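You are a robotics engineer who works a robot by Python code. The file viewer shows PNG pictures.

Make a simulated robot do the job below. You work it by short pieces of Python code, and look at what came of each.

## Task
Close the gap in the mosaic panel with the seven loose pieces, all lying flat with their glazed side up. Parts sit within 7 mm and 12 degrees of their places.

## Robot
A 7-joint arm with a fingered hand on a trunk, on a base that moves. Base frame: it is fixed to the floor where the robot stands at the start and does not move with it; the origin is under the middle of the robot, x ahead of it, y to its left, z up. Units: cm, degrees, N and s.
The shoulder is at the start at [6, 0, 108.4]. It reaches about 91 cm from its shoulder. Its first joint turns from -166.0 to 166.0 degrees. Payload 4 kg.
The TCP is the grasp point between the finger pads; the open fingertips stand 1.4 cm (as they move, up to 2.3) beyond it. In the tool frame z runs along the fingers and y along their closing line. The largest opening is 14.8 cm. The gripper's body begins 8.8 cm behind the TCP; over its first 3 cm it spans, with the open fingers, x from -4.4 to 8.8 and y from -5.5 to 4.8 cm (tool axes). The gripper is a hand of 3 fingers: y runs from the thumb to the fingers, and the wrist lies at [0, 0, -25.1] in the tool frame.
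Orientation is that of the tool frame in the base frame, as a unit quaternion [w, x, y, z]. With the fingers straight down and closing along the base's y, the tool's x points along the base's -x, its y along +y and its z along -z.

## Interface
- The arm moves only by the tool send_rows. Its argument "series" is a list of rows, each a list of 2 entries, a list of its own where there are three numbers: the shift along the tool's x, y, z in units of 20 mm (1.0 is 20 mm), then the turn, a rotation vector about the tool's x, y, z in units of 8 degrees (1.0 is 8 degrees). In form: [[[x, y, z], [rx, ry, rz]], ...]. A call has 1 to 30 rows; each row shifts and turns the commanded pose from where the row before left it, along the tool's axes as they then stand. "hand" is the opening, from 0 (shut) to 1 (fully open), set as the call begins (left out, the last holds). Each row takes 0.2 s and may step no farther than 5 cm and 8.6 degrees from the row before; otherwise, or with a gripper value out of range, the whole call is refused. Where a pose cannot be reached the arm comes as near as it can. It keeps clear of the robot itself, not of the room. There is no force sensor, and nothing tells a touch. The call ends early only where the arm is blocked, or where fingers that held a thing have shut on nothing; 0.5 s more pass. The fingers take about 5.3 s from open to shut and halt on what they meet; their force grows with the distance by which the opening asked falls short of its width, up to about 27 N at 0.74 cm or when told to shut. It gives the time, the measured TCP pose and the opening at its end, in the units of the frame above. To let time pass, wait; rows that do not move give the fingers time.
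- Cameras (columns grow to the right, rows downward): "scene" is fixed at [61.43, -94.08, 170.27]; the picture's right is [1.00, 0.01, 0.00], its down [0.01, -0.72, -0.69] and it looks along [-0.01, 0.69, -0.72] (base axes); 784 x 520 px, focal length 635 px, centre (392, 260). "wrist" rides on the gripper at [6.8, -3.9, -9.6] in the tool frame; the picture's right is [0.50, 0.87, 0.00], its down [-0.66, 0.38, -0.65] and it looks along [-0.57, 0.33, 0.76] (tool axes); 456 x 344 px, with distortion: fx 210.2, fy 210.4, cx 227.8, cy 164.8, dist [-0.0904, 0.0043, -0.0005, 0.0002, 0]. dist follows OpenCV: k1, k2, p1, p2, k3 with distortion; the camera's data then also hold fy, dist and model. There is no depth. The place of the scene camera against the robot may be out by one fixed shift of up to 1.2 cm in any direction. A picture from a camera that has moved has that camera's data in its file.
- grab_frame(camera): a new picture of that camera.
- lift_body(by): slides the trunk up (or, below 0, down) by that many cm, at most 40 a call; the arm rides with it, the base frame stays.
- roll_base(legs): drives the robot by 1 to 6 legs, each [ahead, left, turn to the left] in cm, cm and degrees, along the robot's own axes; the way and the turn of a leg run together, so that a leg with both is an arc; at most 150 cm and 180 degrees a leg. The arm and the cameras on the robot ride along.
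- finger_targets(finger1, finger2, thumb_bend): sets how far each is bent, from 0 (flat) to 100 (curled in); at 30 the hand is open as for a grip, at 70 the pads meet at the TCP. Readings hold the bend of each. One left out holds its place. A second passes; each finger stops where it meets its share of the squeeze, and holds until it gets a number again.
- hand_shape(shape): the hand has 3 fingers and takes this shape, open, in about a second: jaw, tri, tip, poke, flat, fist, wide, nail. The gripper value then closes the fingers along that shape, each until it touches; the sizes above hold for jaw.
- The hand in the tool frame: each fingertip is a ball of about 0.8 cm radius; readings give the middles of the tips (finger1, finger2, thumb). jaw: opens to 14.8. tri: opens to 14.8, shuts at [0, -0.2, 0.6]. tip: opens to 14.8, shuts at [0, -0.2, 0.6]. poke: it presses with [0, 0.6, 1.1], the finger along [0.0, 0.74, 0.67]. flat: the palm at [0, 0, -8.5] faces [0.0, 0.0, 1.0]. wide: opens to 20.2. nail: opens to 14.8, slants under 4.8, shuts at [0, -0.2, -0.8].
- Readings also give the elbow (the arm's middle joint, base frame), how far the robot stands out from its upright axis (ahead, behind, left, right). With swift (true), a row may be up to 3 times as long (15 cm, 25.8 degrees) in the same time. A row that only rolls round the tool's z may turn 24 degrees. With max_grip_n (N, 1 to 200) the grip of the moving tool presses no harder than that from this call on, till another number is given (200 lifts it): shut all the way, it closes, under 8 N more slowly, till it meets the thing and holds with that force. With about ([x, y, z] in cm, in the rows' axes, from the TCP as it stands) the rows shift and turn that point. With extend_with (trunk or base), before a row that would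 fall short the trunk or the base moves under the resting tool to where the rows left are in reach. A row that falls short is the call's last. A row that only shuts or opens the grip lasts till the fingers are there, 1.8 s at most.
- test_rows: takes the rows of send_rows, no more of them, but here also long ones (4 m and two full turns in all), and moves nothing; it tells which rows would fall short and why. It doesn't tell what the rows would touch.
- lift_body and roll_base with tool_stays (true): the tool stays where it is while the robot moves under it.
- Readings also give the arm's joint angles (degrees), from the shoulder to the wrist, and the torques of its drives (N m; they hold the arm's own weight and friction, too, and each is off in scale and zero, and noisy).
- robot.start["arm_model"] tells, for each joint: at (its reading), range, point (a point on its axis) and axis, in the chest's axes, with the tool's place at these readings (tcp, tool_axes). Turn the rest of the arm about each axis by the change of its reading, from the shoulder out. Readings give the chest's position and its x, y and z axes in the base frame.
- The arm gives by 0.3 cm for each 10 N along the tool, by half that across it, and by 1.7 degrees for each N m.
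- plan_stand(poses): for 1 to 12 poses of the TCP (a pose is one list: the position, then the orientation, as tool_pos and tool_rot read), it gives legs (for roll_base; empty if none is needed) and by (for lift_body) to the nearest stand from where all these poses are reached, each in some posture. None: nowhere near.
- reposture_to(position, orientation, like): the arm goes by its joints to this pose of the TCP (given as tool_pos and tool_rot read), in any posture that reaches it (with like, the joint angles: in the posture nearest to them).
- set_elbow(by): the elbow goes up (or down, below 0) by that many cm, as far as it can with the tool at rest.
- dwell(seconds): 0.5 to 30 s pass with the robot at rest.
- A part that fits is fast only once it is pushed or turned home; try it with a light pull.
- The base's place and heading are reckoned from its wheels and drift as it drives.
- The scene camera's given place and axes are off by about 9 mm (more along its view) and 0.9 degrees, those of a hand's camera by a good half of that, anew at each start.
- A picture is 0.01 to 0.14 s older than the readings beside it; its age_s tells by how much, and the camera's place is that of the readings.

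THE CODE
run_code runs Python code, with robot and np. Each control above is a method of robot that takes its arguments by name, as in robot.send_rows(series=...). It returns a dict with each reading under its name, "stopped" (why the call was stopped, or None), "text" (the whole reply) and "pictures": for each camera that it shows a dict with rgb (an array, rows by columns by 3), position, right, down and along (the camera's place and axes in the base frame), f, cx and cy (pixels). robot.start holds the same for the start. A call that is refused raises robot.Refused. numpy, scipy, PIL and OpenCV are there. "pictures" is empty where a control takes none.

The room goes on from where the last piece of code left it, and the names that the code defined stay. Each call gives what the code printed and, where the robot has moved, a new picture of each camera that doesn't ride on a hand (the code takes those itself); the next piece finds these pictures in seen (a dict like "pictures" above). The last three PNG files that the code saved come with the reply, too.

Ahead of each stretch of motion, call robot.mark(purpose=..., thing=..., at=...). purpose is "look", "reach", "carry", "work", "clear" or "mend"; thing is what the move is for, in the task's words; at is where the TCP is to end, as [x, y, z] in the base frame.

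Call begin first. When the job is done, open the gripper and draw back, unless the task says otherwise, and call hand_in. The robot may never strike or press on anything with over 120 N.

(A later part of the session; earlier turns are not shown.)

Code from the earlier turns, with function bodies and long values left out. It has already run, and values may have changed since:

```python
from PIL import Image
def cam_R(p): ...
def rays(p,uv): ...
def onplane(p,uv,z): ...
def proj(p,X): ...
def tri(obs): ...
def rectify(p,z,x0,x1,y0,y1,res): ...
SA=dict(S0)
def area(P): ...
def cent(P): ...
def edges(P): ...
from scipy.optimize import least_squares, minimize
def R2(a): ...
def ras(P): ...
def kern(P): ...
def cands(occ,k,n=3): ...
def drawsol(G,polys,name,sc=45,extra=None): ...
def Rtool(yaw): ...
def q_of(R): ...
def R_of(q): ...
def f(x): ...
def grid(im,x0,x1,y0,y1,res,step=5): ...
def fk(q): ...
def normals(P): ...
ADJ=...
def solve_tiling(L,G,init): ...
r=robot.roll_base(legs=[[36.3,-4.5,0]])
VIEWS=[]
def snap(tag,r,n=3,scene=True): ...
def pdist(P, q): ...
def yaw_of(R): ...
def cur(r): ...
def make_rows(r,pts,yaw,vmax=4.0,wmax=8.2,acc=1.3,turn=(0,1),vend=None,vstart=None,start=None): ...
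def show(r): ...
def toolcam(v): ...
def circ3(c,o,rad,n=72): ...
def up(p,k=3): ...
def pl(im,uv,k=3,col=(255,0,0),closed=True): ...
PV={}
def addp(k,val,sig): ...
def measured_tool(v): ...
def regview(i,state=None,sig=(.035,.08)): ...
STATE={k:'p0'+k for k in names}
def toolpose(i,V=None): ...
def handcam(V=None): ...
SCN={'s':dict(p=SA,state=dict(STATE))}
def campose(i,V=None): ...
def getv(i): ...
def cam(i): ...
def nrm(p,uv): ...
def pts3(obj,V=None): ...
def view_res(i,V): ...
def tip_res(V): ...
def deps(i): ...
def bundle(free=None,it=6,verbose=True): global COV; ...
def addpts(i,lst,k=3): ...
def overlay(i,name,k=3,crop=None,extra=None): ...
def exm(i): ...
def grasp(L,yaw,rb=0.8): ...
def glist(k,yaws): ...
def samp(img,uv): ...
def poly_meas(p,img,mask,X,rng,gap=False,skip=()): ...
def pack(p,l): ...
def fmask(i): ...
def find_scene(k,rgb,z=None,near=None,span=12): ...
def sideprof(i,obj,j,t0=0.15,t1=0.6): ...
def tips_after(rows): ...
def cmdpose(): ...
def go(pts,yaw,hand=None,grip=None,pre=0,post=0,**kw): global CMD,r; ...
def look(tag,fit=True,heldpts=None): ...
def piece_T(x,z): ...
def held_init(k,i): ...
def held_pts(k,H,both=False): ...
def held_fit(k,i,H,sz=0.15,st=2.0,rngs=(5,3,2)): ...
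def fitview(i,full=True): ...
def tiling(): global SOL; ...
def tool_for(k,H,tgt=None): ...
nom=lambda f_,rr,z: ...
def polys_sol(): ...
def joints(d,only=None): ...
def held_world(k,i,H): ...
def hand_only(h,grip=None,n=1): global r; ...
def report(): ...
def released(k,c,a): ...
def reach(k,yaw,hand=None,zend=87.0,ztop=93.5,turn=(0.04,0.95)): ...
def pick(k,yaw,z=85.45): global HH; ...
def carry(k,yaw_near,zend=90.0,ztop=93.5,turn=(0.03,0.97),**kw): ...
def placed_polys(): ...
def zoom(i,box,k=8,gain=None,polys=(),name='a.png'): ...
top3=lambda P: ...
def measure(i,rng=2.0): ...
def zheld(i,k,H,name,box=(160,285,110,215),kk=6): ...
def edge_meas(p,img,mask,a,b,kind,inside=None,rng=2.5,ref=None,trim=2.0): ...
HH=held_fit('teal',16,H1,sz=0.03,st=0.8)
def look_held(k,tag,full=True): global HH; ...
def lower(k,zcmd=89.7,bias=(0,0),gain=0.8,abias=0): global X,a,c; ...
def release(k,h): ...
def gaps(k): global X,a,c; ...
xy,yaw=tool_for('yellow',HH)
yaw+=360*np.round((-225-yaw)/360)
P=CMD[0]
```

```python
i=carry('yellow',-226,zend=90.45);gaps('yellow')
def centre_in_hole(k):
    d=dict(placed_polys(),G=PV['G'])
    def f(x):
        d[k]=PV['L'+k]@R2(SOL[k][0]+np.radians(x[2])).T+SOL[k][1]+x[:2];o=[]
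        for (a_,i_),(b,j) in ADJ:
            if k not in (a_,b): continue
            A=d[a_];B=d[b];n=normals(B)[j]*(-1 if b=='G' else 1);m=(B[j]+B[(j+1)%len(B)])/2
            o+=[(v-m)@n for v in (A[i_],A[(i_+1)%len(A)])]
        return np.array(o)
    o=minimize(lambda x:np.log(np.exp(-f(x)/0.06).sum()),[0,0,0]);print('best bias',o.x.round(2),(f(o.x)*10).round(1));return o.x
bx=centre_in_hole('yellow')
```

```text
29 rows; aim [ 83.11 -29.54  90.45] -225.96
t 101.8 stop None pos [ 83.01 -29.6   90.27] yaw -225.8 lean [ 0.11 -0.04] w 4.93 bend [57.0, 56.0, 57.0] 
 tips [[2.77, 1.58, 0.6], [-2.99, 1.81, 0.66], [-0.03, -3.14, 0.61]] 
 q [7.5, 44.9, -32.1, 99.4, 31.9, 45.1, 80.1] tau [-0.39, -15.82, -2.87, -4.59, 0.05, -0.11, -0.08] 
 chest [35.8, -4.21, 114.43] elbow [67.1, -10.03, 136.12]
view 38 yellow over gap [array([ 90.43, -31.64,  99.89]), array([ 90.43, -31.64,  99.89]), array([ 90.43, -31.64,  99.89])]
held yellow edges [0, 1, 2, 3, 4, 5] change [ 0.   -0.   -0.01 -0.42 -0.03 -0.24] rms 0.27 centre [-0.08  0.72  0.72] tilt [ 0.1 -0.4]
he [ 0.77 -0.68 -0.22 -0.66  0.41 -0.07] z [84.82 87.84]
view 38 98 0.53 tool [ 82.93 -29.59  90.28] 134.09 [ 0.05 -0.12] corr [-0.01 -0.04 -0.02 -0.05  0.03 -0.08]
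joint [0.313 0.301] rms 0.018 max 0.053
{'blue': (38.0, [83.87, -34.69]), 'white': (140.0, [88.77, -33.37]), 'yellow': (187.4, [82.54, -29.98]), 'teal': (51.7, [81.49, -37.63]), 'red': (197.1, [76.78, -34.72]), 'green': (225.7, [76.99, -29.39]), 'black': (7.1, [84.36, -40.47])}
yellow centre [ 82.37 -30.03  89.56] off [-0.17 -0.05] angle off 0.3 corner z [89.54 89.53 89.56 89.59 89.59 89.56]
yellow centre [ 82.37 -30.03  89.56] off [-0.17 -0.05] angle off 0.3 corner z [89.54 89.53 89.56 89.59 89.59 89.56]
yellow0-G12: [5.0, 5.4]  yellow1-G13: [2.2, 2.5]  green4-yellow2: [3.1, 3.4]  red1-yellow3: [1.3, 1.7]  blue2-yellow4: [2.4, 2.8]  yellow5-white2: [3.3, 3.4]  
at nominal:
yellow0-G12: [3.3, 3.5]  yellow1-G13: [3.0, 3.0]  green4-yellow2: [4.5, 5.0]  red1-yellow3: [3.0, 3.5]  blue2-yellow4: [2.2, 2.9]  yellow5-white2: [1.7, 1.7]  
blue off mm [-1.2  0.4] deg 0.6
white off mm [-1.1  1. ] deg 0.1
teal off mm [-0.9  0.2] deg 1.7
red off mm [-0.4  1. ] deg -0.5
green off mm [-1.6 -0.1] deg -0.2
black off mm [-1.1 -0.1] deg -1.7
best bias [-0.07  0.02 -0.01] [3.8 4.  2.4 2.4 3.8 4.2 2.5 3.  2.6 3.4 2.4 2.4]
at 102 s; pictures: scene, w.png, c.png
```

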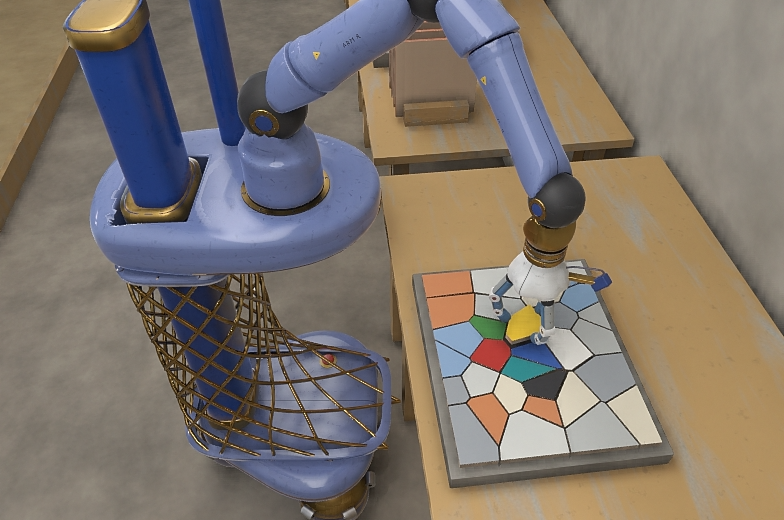

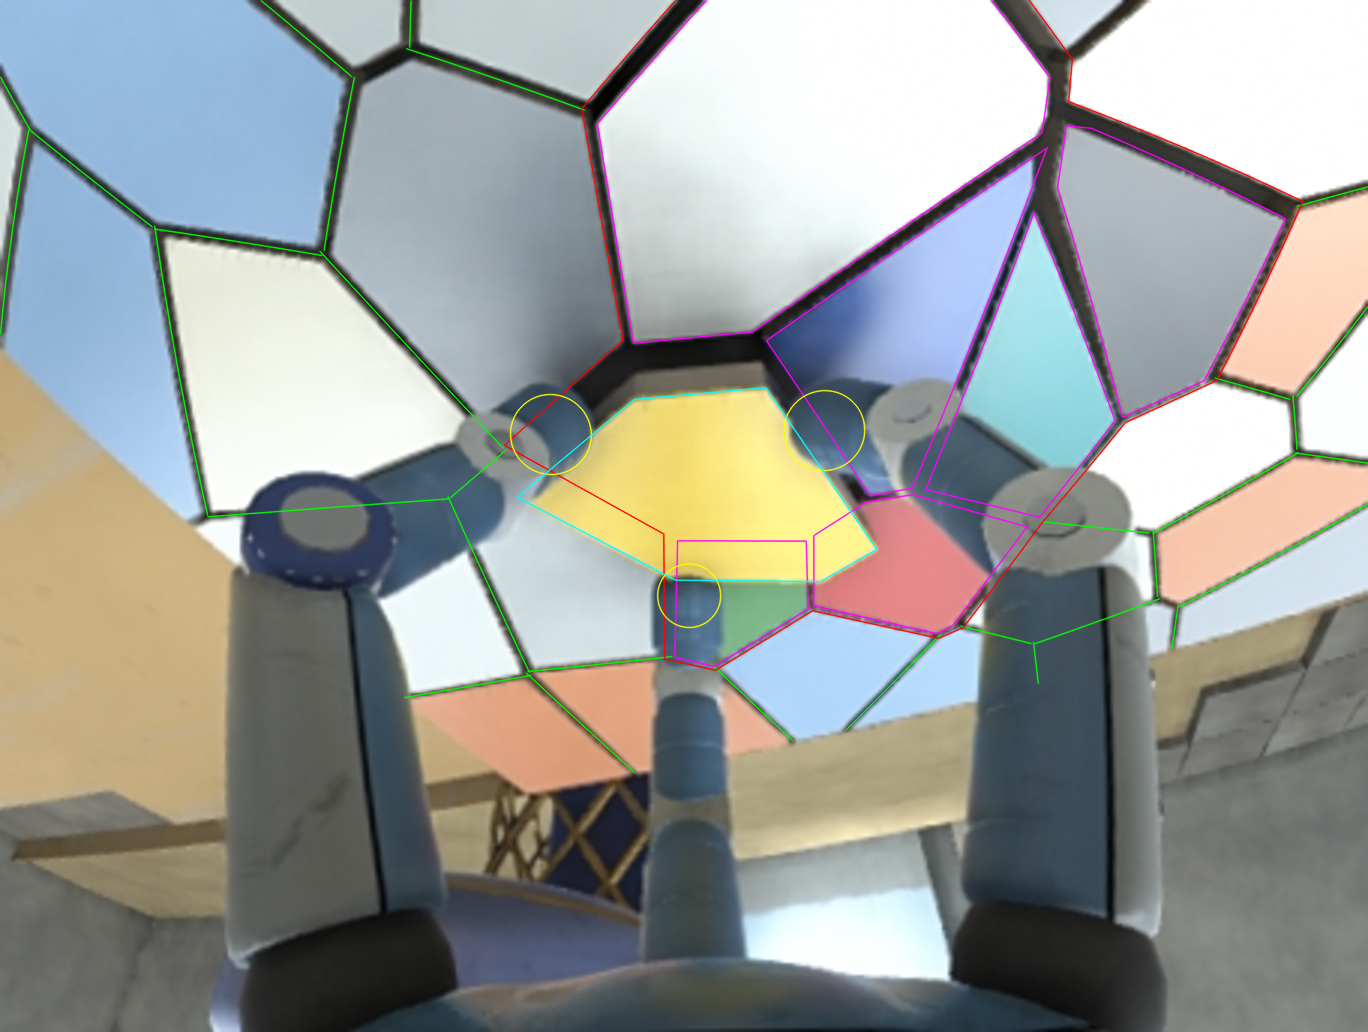

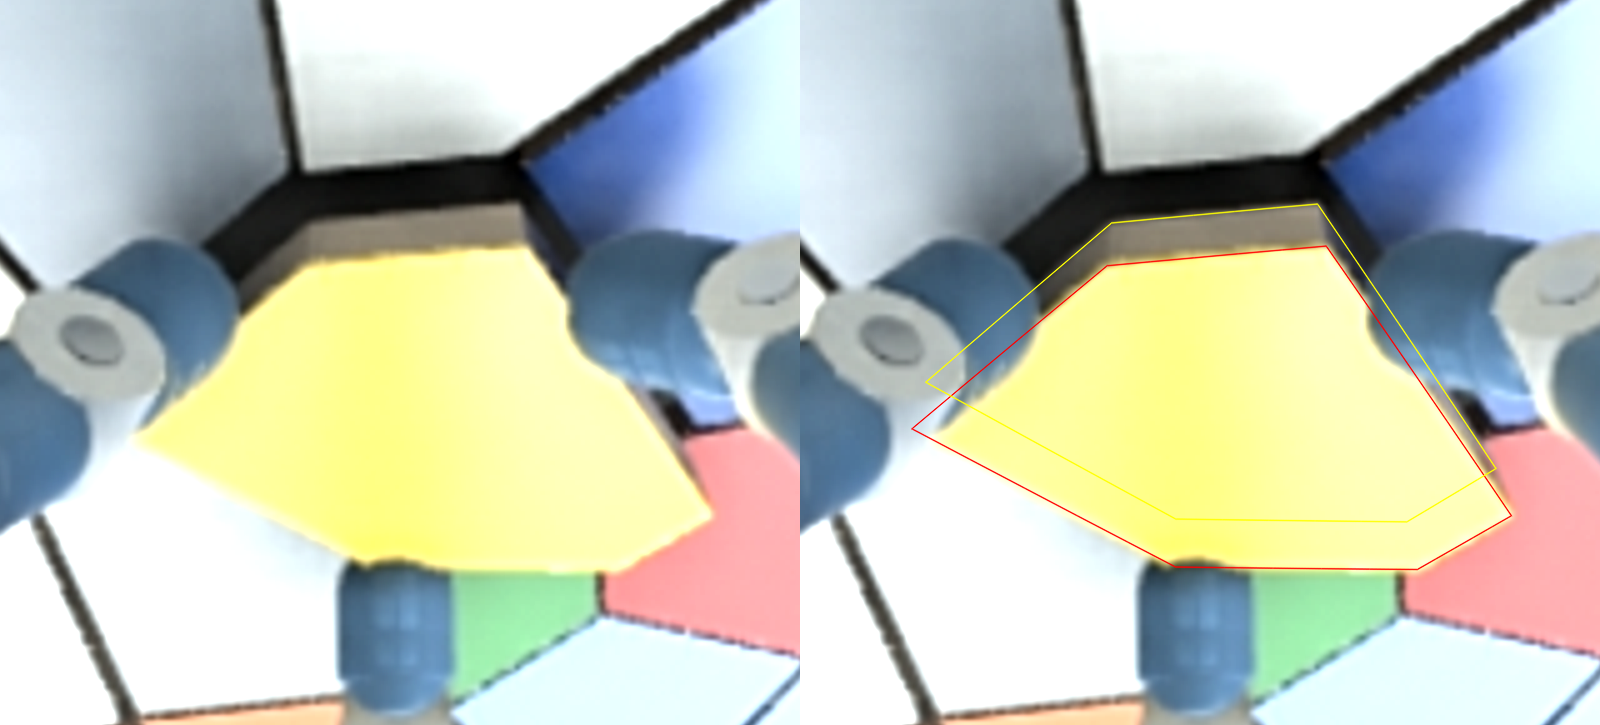

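```python
i=lower('yellow',89.65,bias=bx[:2],gain=0.4)
```

```text
yellow centre [ 82.37 -30.03  89.56] off [-0.17 -0.05] angle off 0.3 corner z [89.54 89.53 89.56 89.59 89.59 89.56]
4 rows; aim [ 83.16 -29.51  89.65] -226.23
t 102.9 stop None pos [ 83.18 -29.44  89.63] yaw -226.26 lean [ 0.06 -0.15] w 4.89 bend [57.0, 56.0, 57.0] 
 tips [[2.76, 1.73, 0.61], [-2.99, 1.81, 0.66], [-0.03, -3.14, 0.61]] 
 q [7.6, 45.8, -31.8, 99.0, 32.5, 44.6, 80.5] tau [-0.06, -15.33, -2.9, -4.93, -0.05, 0.04, -0.05] 
 chest [35.82, -4.23, 114.43] elbow [67.48, -9.81, 135.54]
view 39 yellow down [array([ 90.63, -31.73,  99.08]), array([ 90.63, -31.73,  99.08]), array([ 90.63, -31.73,  99.08])]
held yellow edges [0, 1, 2, 3, 4, 5] change [ 0.01  0.01 -0.01  0.27 -0.21  0.38] rms 0.27 centre [-0.07  0.72  0.71] tilt [ 0.3 -0.1]
he [ 0.78 -0.68 -0.22 -0.66  0.41 -0.07] z [84.82 87.84]
view 39 98 0.6 tool [ 83.18 -29.5   89.6 ] 133.62 [ 0.05 -0.13] corr [ 0.05 -0.02  0.02 -0.01 -0.02 -0.05]
yellow centre [ 82.61 -29.95  88.89] off [0.07 0.03] angle off -0.6 corner z [88.87 88.88 88.9  88.9  88.9  88.87]
yellow0-G12: [2.5, 2.4]  yellow1-G13: [3.5, 3.1]  green4-yellow2: [4.8, 5.6]  red1-yellow3: [3.6, 4.3]  blue2-yellow4: [2.1, 3.3]  yellow5-white2: [1.1, 0.9]
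at 103 s; pictures: scene, w.png, c.png
```

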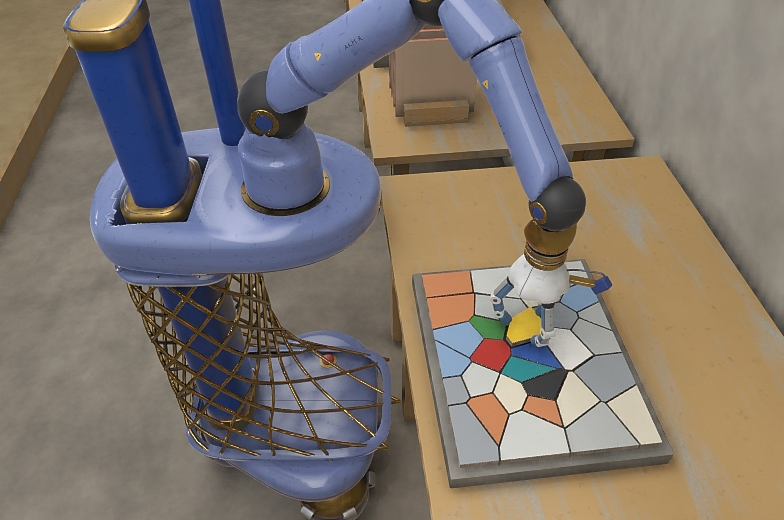

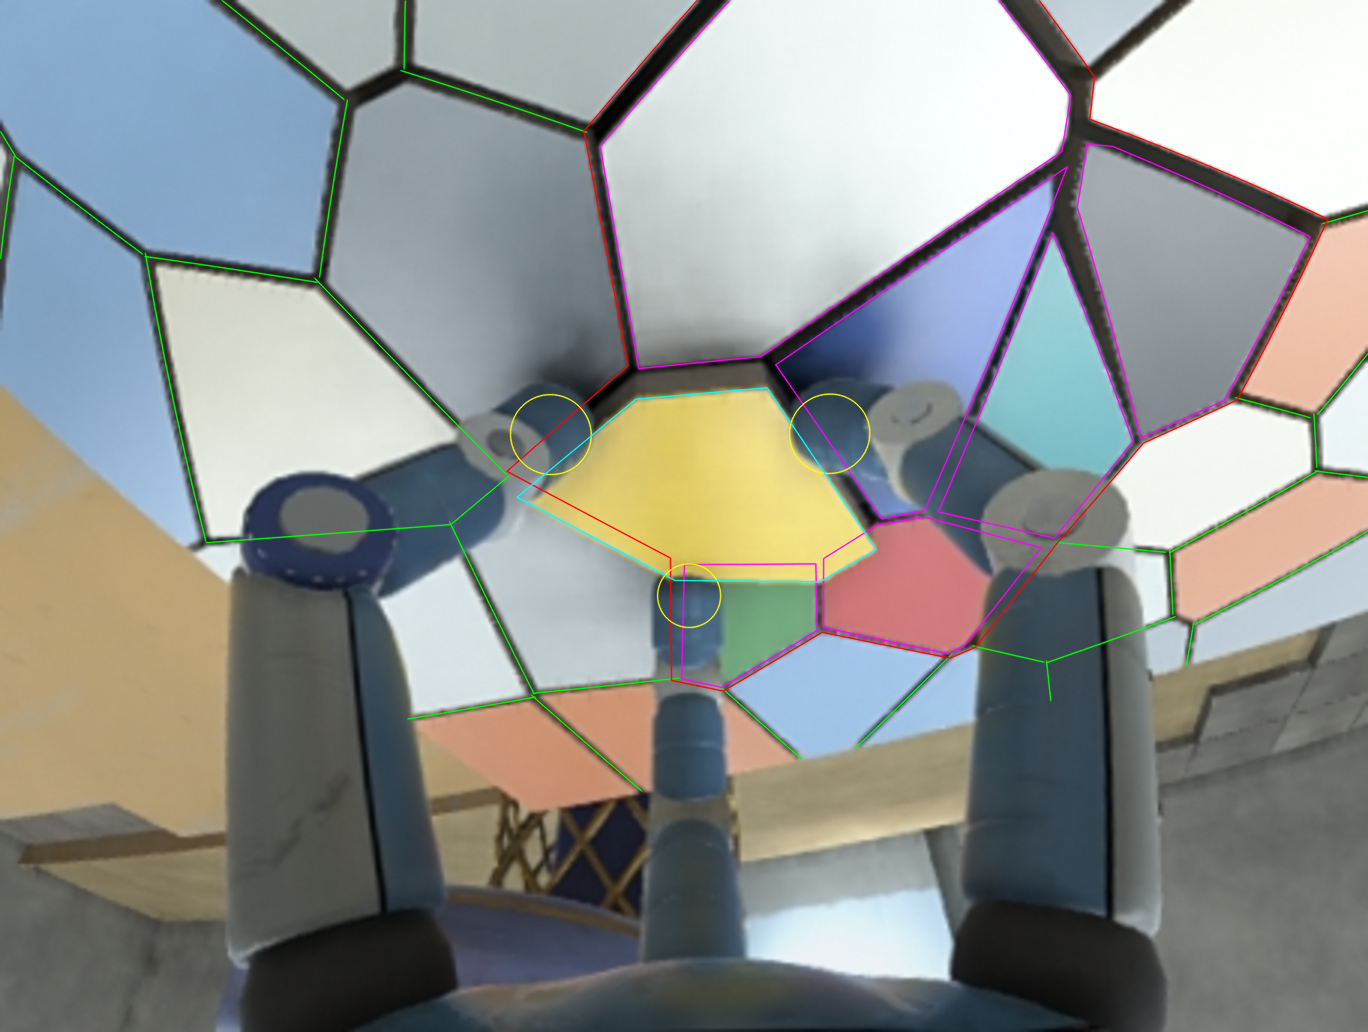

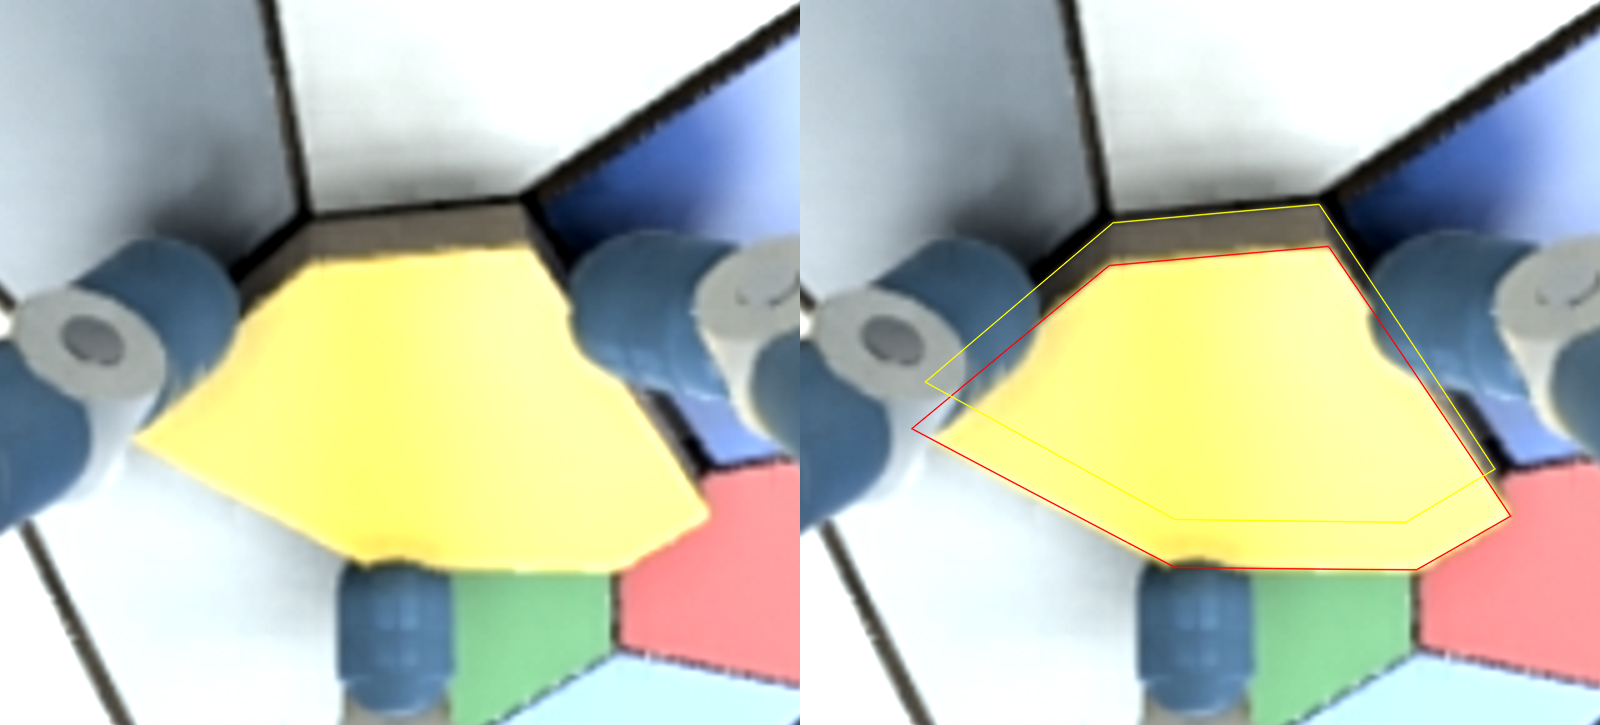

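```python
i=lower('yellow',89.57,bias=bx[:2],gain=0.9)
```

```text
yellow centre [ 82.61 -29.95  88.89] off [0.07 0.03] angle off -0.6 corner z [88.87 88.88 88.9  88.9  88.9  88.87]
3 rows; aim [ 83.03 -29.52  89.57] -225.67
t 103.8 stop None pos [ 82.98 -29.53  89.52] yaw -225.8 lean [ 0.06 -0.15] w 4.89 bend [57.0, 56.0, 57.0] 
 tips [[2.76, 1.73, 0.61], [-2.99, 1.81, 0.66], [-0.03, -3.14, 0.61]] 
 q [7.8, 45.8, -31.6, 99.3, 32.4, 44.3, 79.9] tau [-0.01, -15.21, -2.95, -4.78, 0.02, -0.09, -0.07] 
 chest [35.81, -4.22, 114.43] elbow [67.52, -9.88, 135.59]
view 40 yellow down [array([ 90.6 , -31.57,  99.07]), array([ 90.6 , -31.57,  99.07]), array([ 90.6 , -31.57,  99.07])]
held yellow edges [0, 1, 2, 3, 4, 5] change [ 0.01 -0.   -0.01  0.07 -0.04  0.06] rms 0.25 centre [-0.06  0.72  0.7 ] tilt [ 0.4 -0.1]
he [ 0.78 -0.68 -0.22 -0.66  0.41 -0.06] z [84.82 87.85]
view 40 98 0.48 tool [ 83.05 -29.49  89.48] 134.13 [ 0.06 -0.14] corr [ 0.04 -0.01 -0.03  0.02 -0.   -0.06]
yellow centre [ 82.49 -29.95  88.78] off [-0.05  0.03] angle off -0.1 corner z [88.77 88.78 88.79 88.79 88.79 88.77]
yellow0-G12: [3.6, 3.7]  yellow1-G13: [2.6, 2.5]  green4-yellow2: [3.9, 4.4]  red1-yellow3: [2.7, 3.2]  blue2-yellow4: [2.5, 3.4]  yellow5-white2: [2.2, 2.1]
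at 104 s; pictures: scene, w.png, c.png
```

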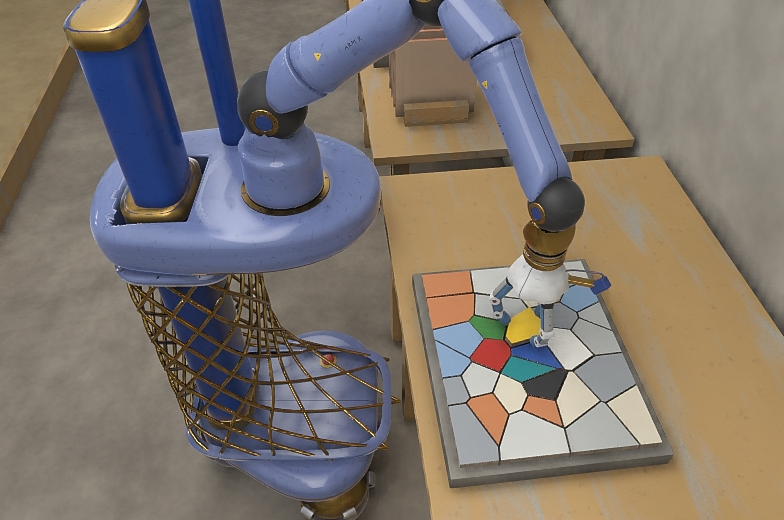

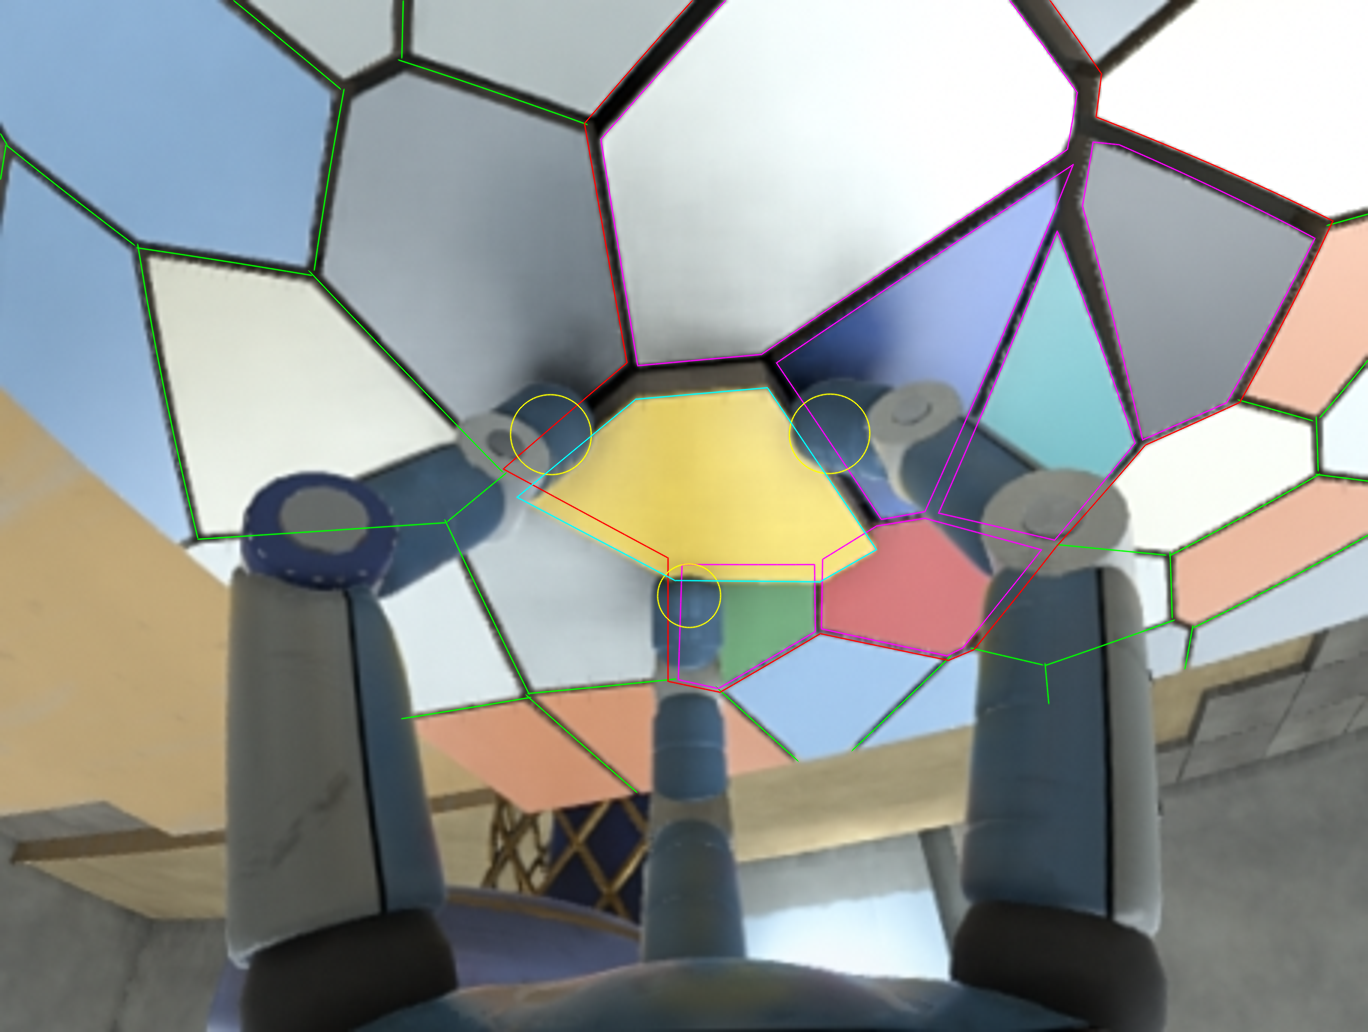

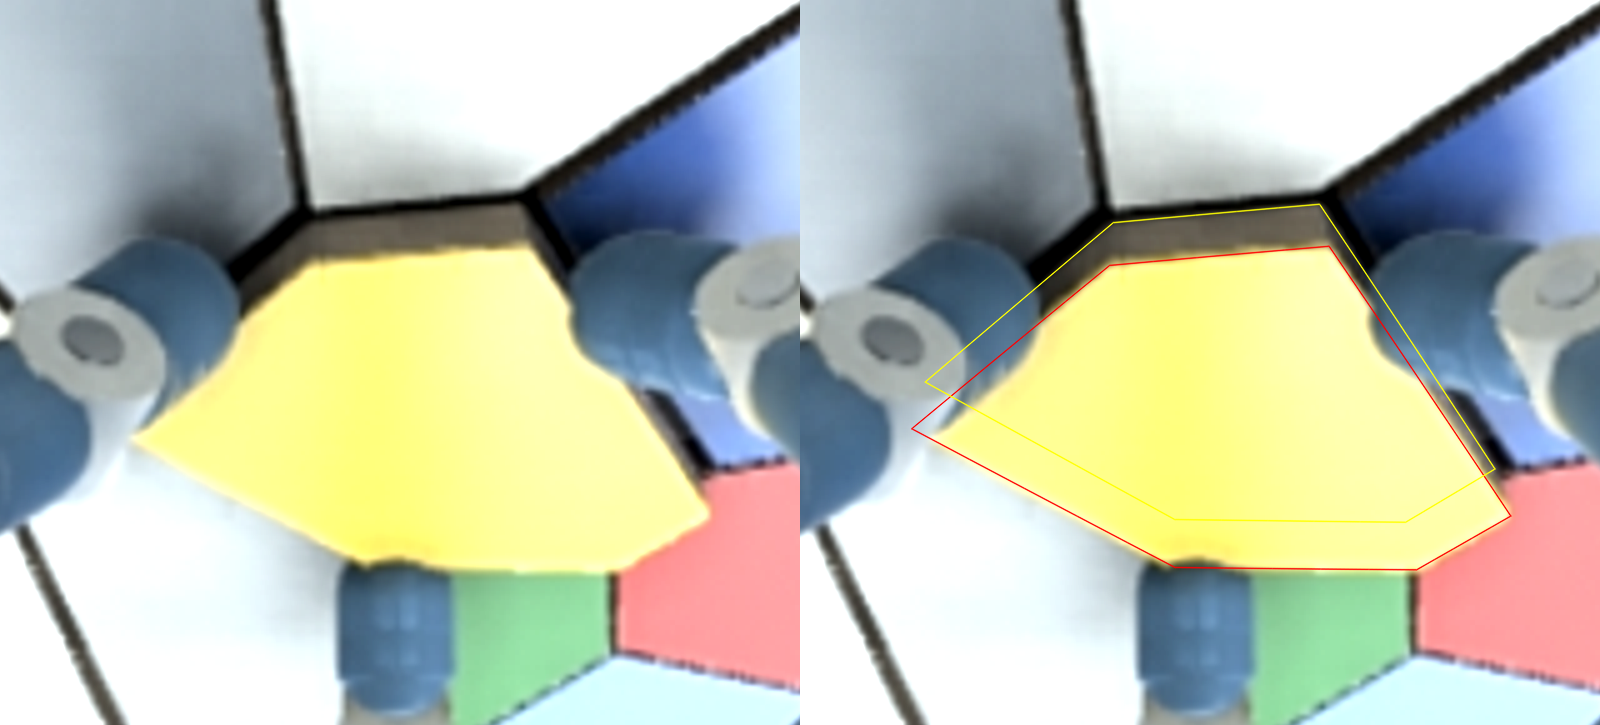

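```python
i=release('yellow',0.44)
```

```text
t 105.0 stop None pos [ 82.97 -29.54  89.54] yaw -225.79 lean [ 0.02 -0.26] w 6.39 bend [52.0, 52.0, 53.0] 
 tips [[3.45, 2.02, 0.64], [-3.49, 2.12, 0.58], [0.03, -4.0, 0.66]] 
 q [7.8, 45.7, -31.6, 99.3, 32.4, 44.3, 79.9] tau [-0.36, -15.06, -2.77, -4.46, -0.02, -0.04, -0.07] 
 chest [35.81, -4.22, 114.43] elbow [67.52, -9.88, 135.59]
view 41 released yellow [array([ 90.58, -31.57,  99.08]), array([ 90.58, -31.57,  99.08]), array([ 90.58, -31.57,  99.08])]
he [ 0.78 -0.68 -0.22 -0.65  0.41 -0.06] z [84.82 87.85]
view 41 118 0.46 tool [ 83.03 -29.5   89.5 ] 134.14 [ 0.06 -0.16] corr [ 0.03 -0.01 -0.03  0.05 -0.03 -0.05]
joint [0.304 0.302] rms 0.017 max 0.054
{'blue': (38.0, [83.87, -34.7]), 'white': (140.0, [88.76, -33.37]), 'yellow': (187.5, [82.53, -29.99]), 'teal': (51.7, [81.48, -37.63]), 'red': (197.0, [76.78, -34.72]), 'green': (225.6, [76.98, -29.39]), 'black': (7.1, [84.35, -40.46])}
blue off mm [-1.3  0.5] deg 0.5
white off mm [-1.1  1. ] deg 0.0
yellow off mm [0.2 0.6] deg 0.2
teal off mm [-0.9  0.2] deg 1.7
red off mm [-0.5  1. ] deg -0.5
green off mm [-1.4  0. ] deg -0.0
black off mm [-1.1 -0.1] deg -1.7
dz [-0.011809]
yellow0-G12: [2.6, 3.2]  yellow1-G13: [2.5, 2.6]  green4-yellow2: [4.2, 4.7]  red1-yellow3: [3.5, 3.7]  blue2-yellow4: [2.6, 3.1]  yellow5-white2: [1.6, 1.6]
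at 105 s; pictures: scene, w.png, c.png
```

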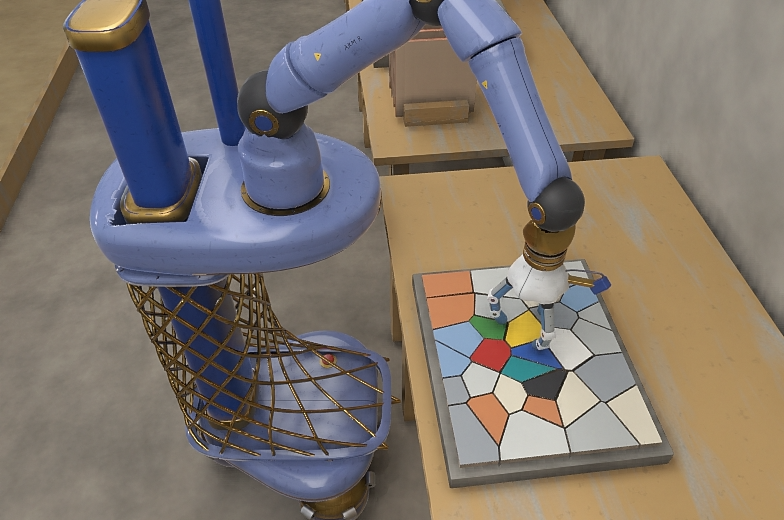

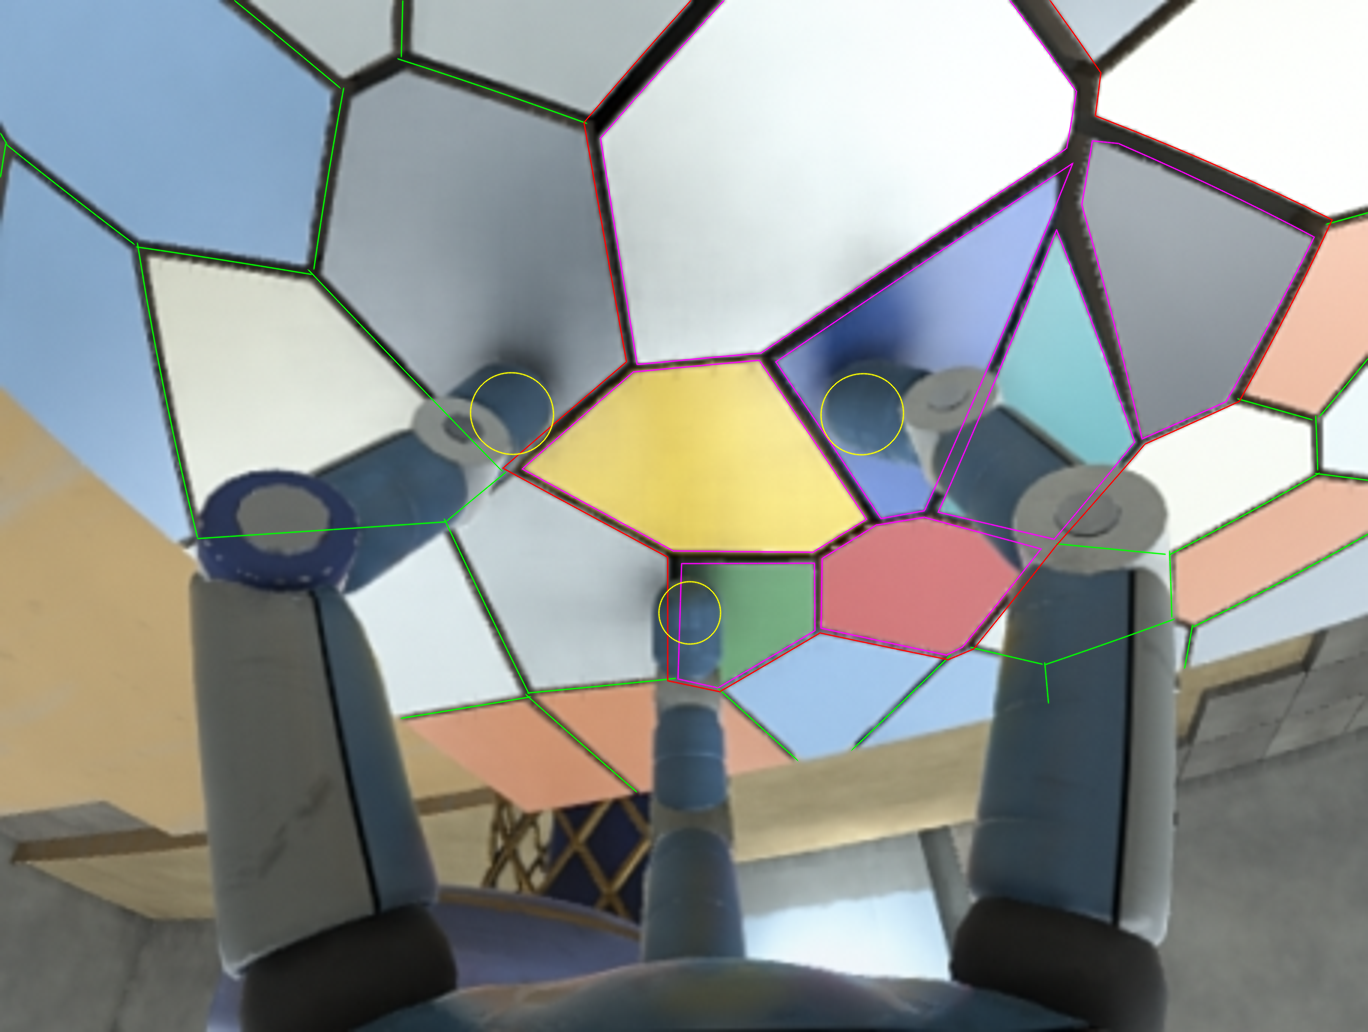

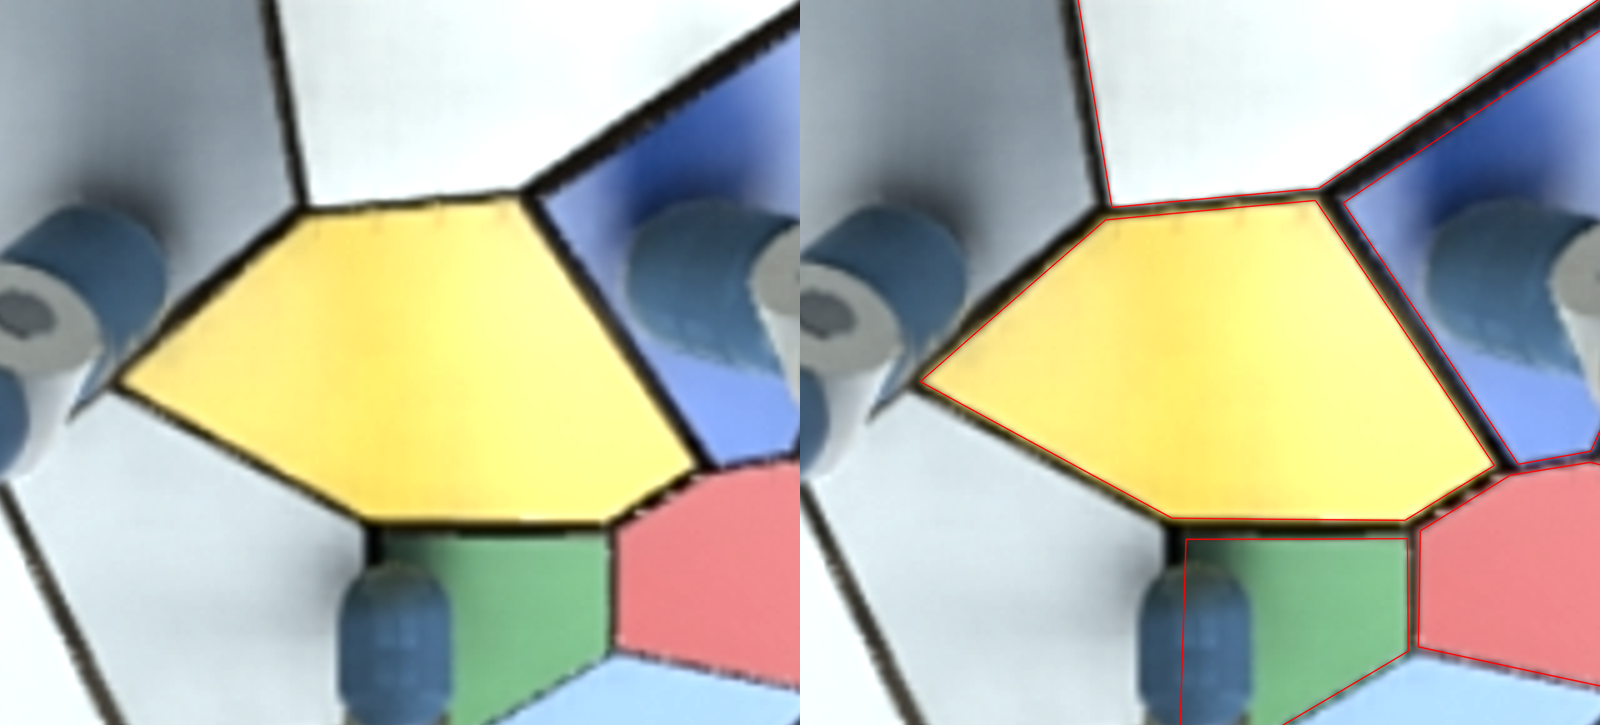

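```python
P=CMD[0];robot.mark(purpose='clear',thing='mosaic panel',at=[79,-21,110])
go([[P[0],P[1],100],[79,-21,110]],CMD[2],hand=1.0,vmax=2.6,vend=0.7)
v=snap('final',r);i=len(VIEWS)-1;regview(i);fitview(i,False)
SCN['end']=dict(p=dict(SA,rgb=v['s']['rgb']),state=dict(STATE))
measure('end',2);rr=view_res('end',PV);print('scene residual',len(rr),rr.std().round(2),np.abs(rr).max().round(2));report()
Image.fromarray(rectify(cam('end'),PV['z'][1],60,105,-60,-10,22)).save('a.png')
overlay('end','b.png',k=7,crop=(455,610,295,410))
```

```text
12 rows; aim [ 79 -21 110] -225.67
t 107.7 stop None pos [ 79.05 -20.97 109.89] yaw -225.9 lean [ 0.06 -0.15] w 14.74 bend [30.0, 30.0, 30.0] 
 tips [[7.2, 4.02, 0.6], [-7.03, 4.12, 0.54], [-0.03, -8.15, 0.55]] 
 q [-14.4, 15.3, -44.4, 105.7, 11.8, 63.6, 101.1] tau [-0.4, -8.46, -1.34, -6.36, -0.04, 0.02, -0.01] 
 chest [35.79, -4.22, 114.43] elbow [53.16, -4.22, 146.29]
view 42 final [array([ 86.41, -23.1 , 119.32]), array([ 86.41, -23.1 , 119.32]), array([ 86.41, -23.1 , 119.32])]
view 42 110 0.56 tool [ 78.99 -20.99 109.85] 134.09 [ 0.16 -0.24] corr [ 0.03 -0.03  0.04 -0.05 -0.06  0.02]
scene residual 158 0.48 1.79
blue off mm [-1.3  0.5] deg 0.5
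white off mm [-1.1  1. ] deg 0.0
yellow off mm [0.2 0.6] deg 0.2
teal off mm [-0.9  0.2] deg 1.7
red off mm [-0.5  1. ] deg -0.5
green off mm [-1.4  0. ] deg -0.0
black off mm [-1.1 -0.1] deg -1.7
at 108 s; pictures: scene, w.png, a.png, b.png
```

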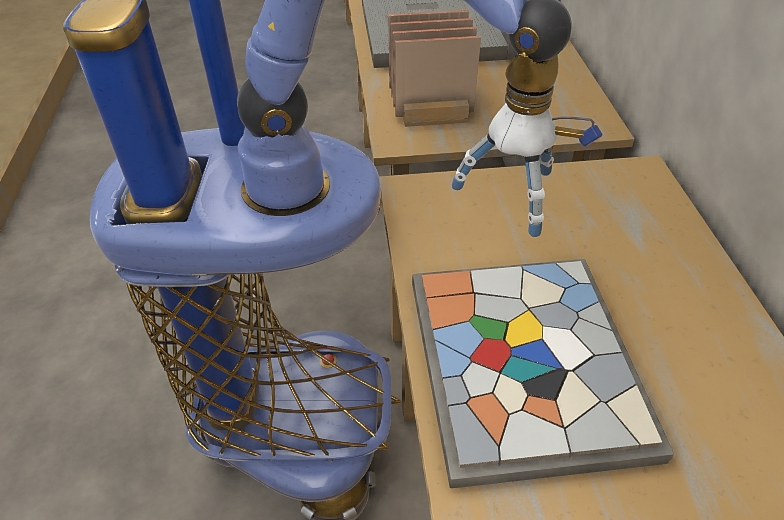

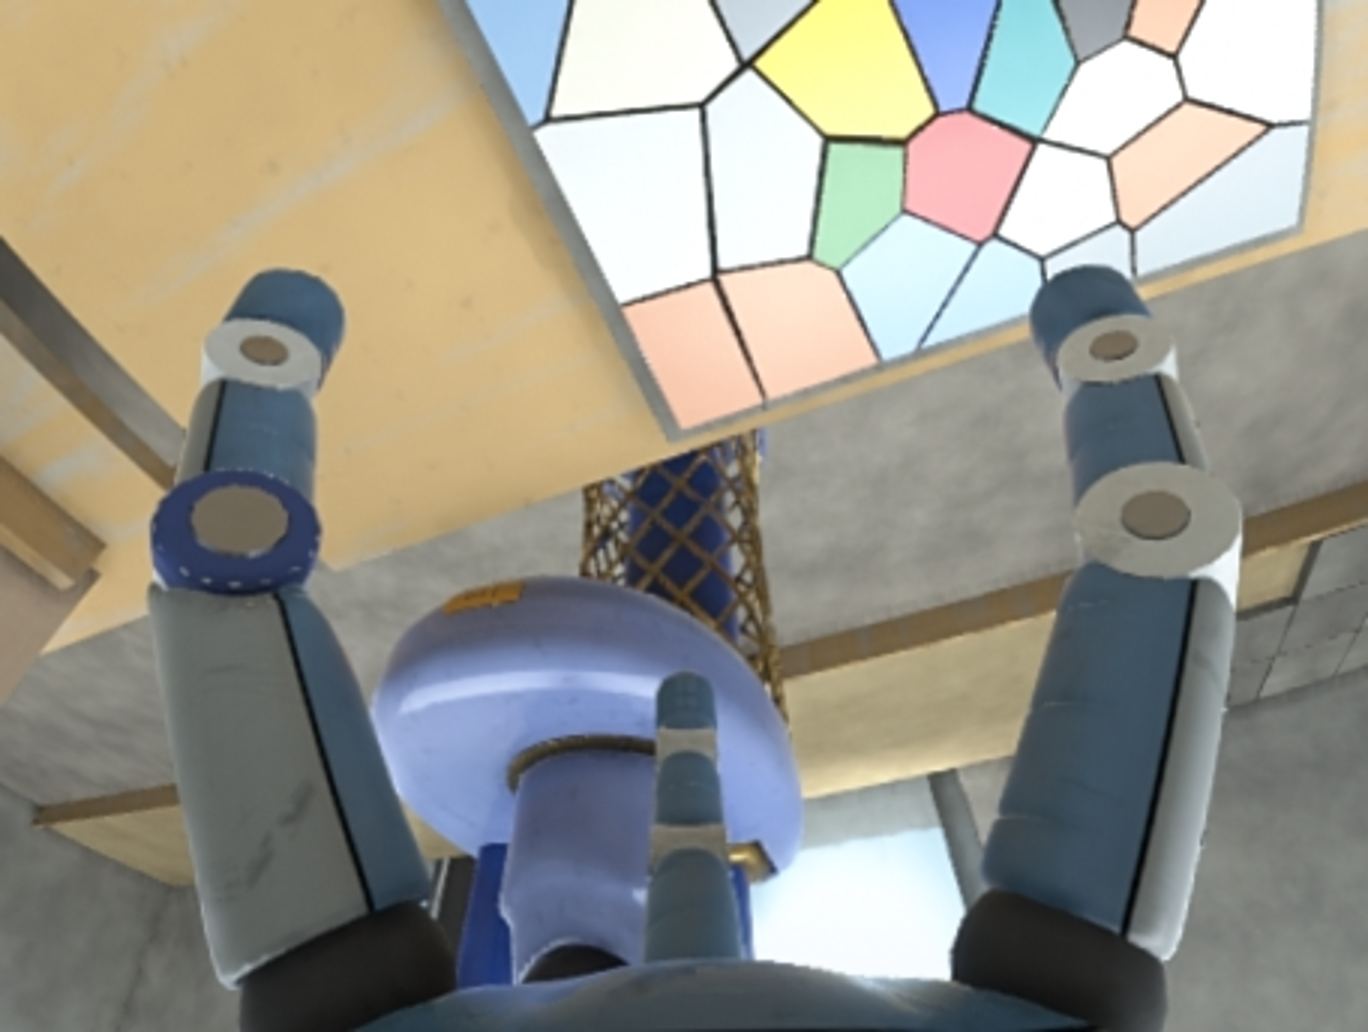

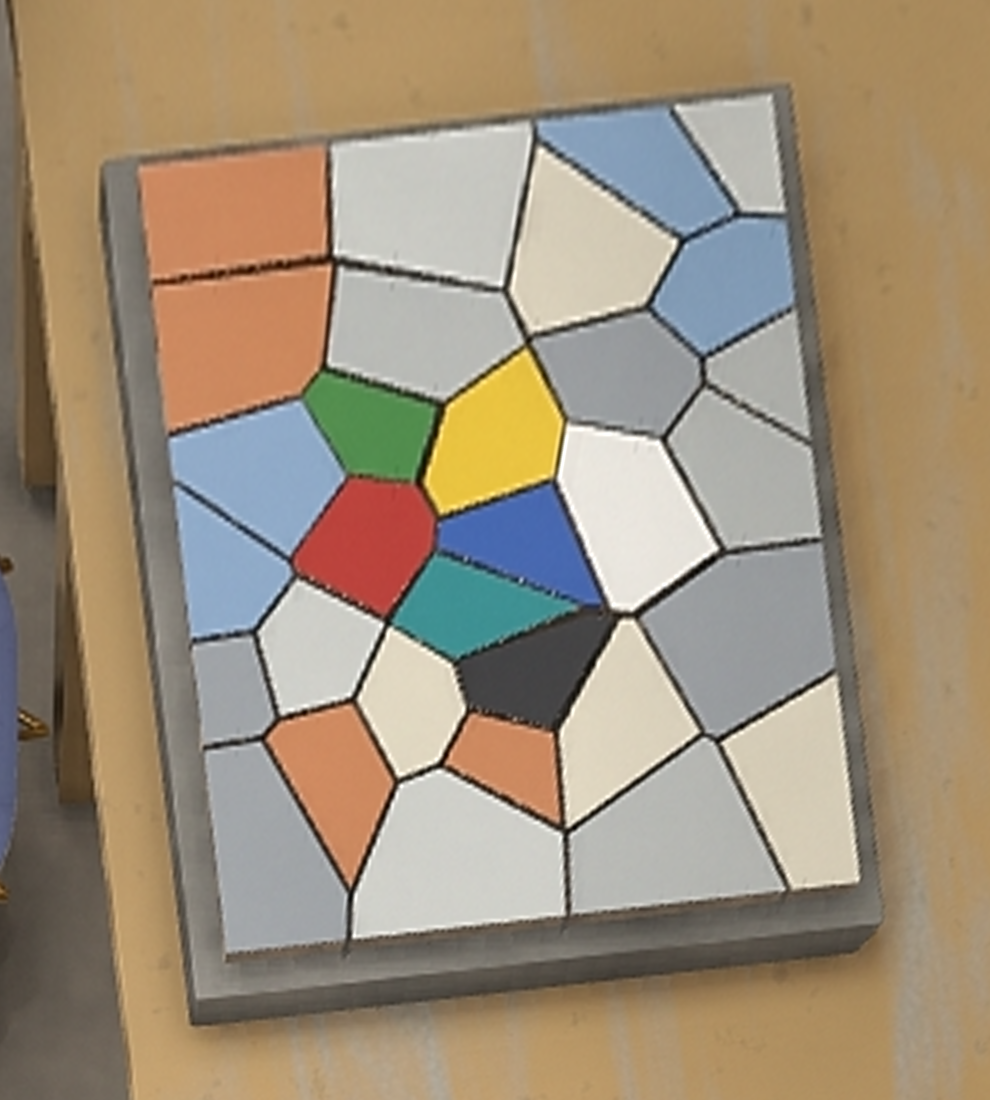

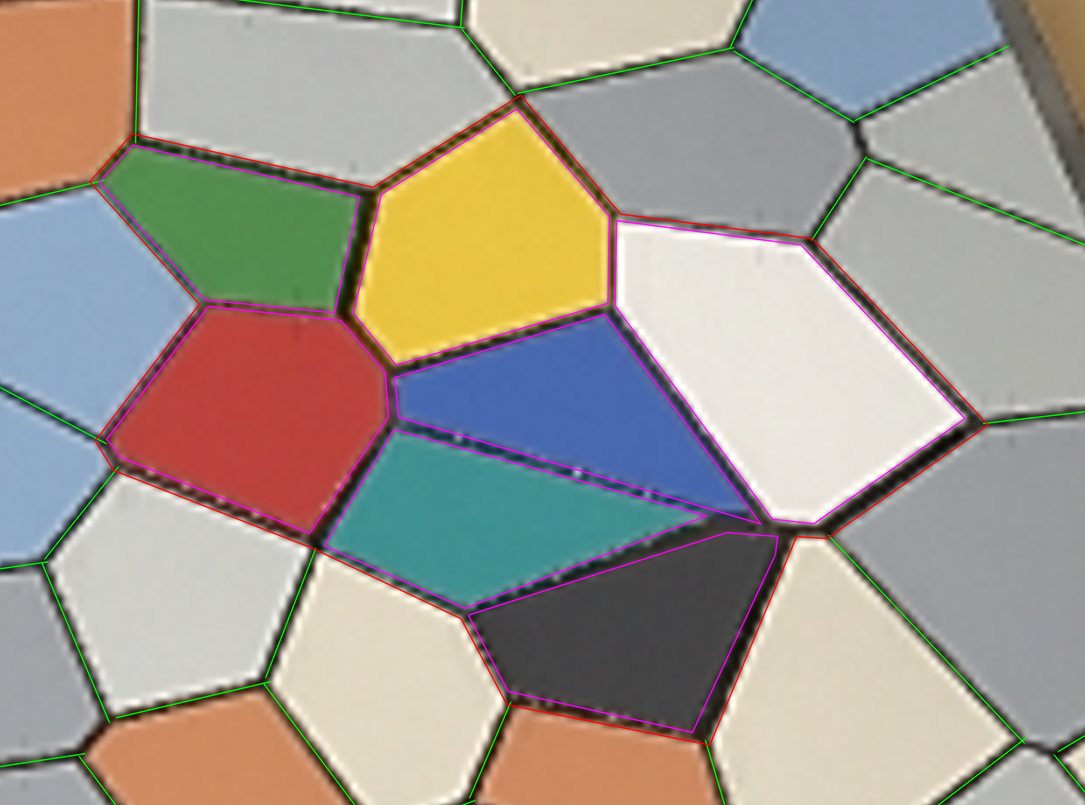

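Request:
hand_in()

```text
Handed in.
```

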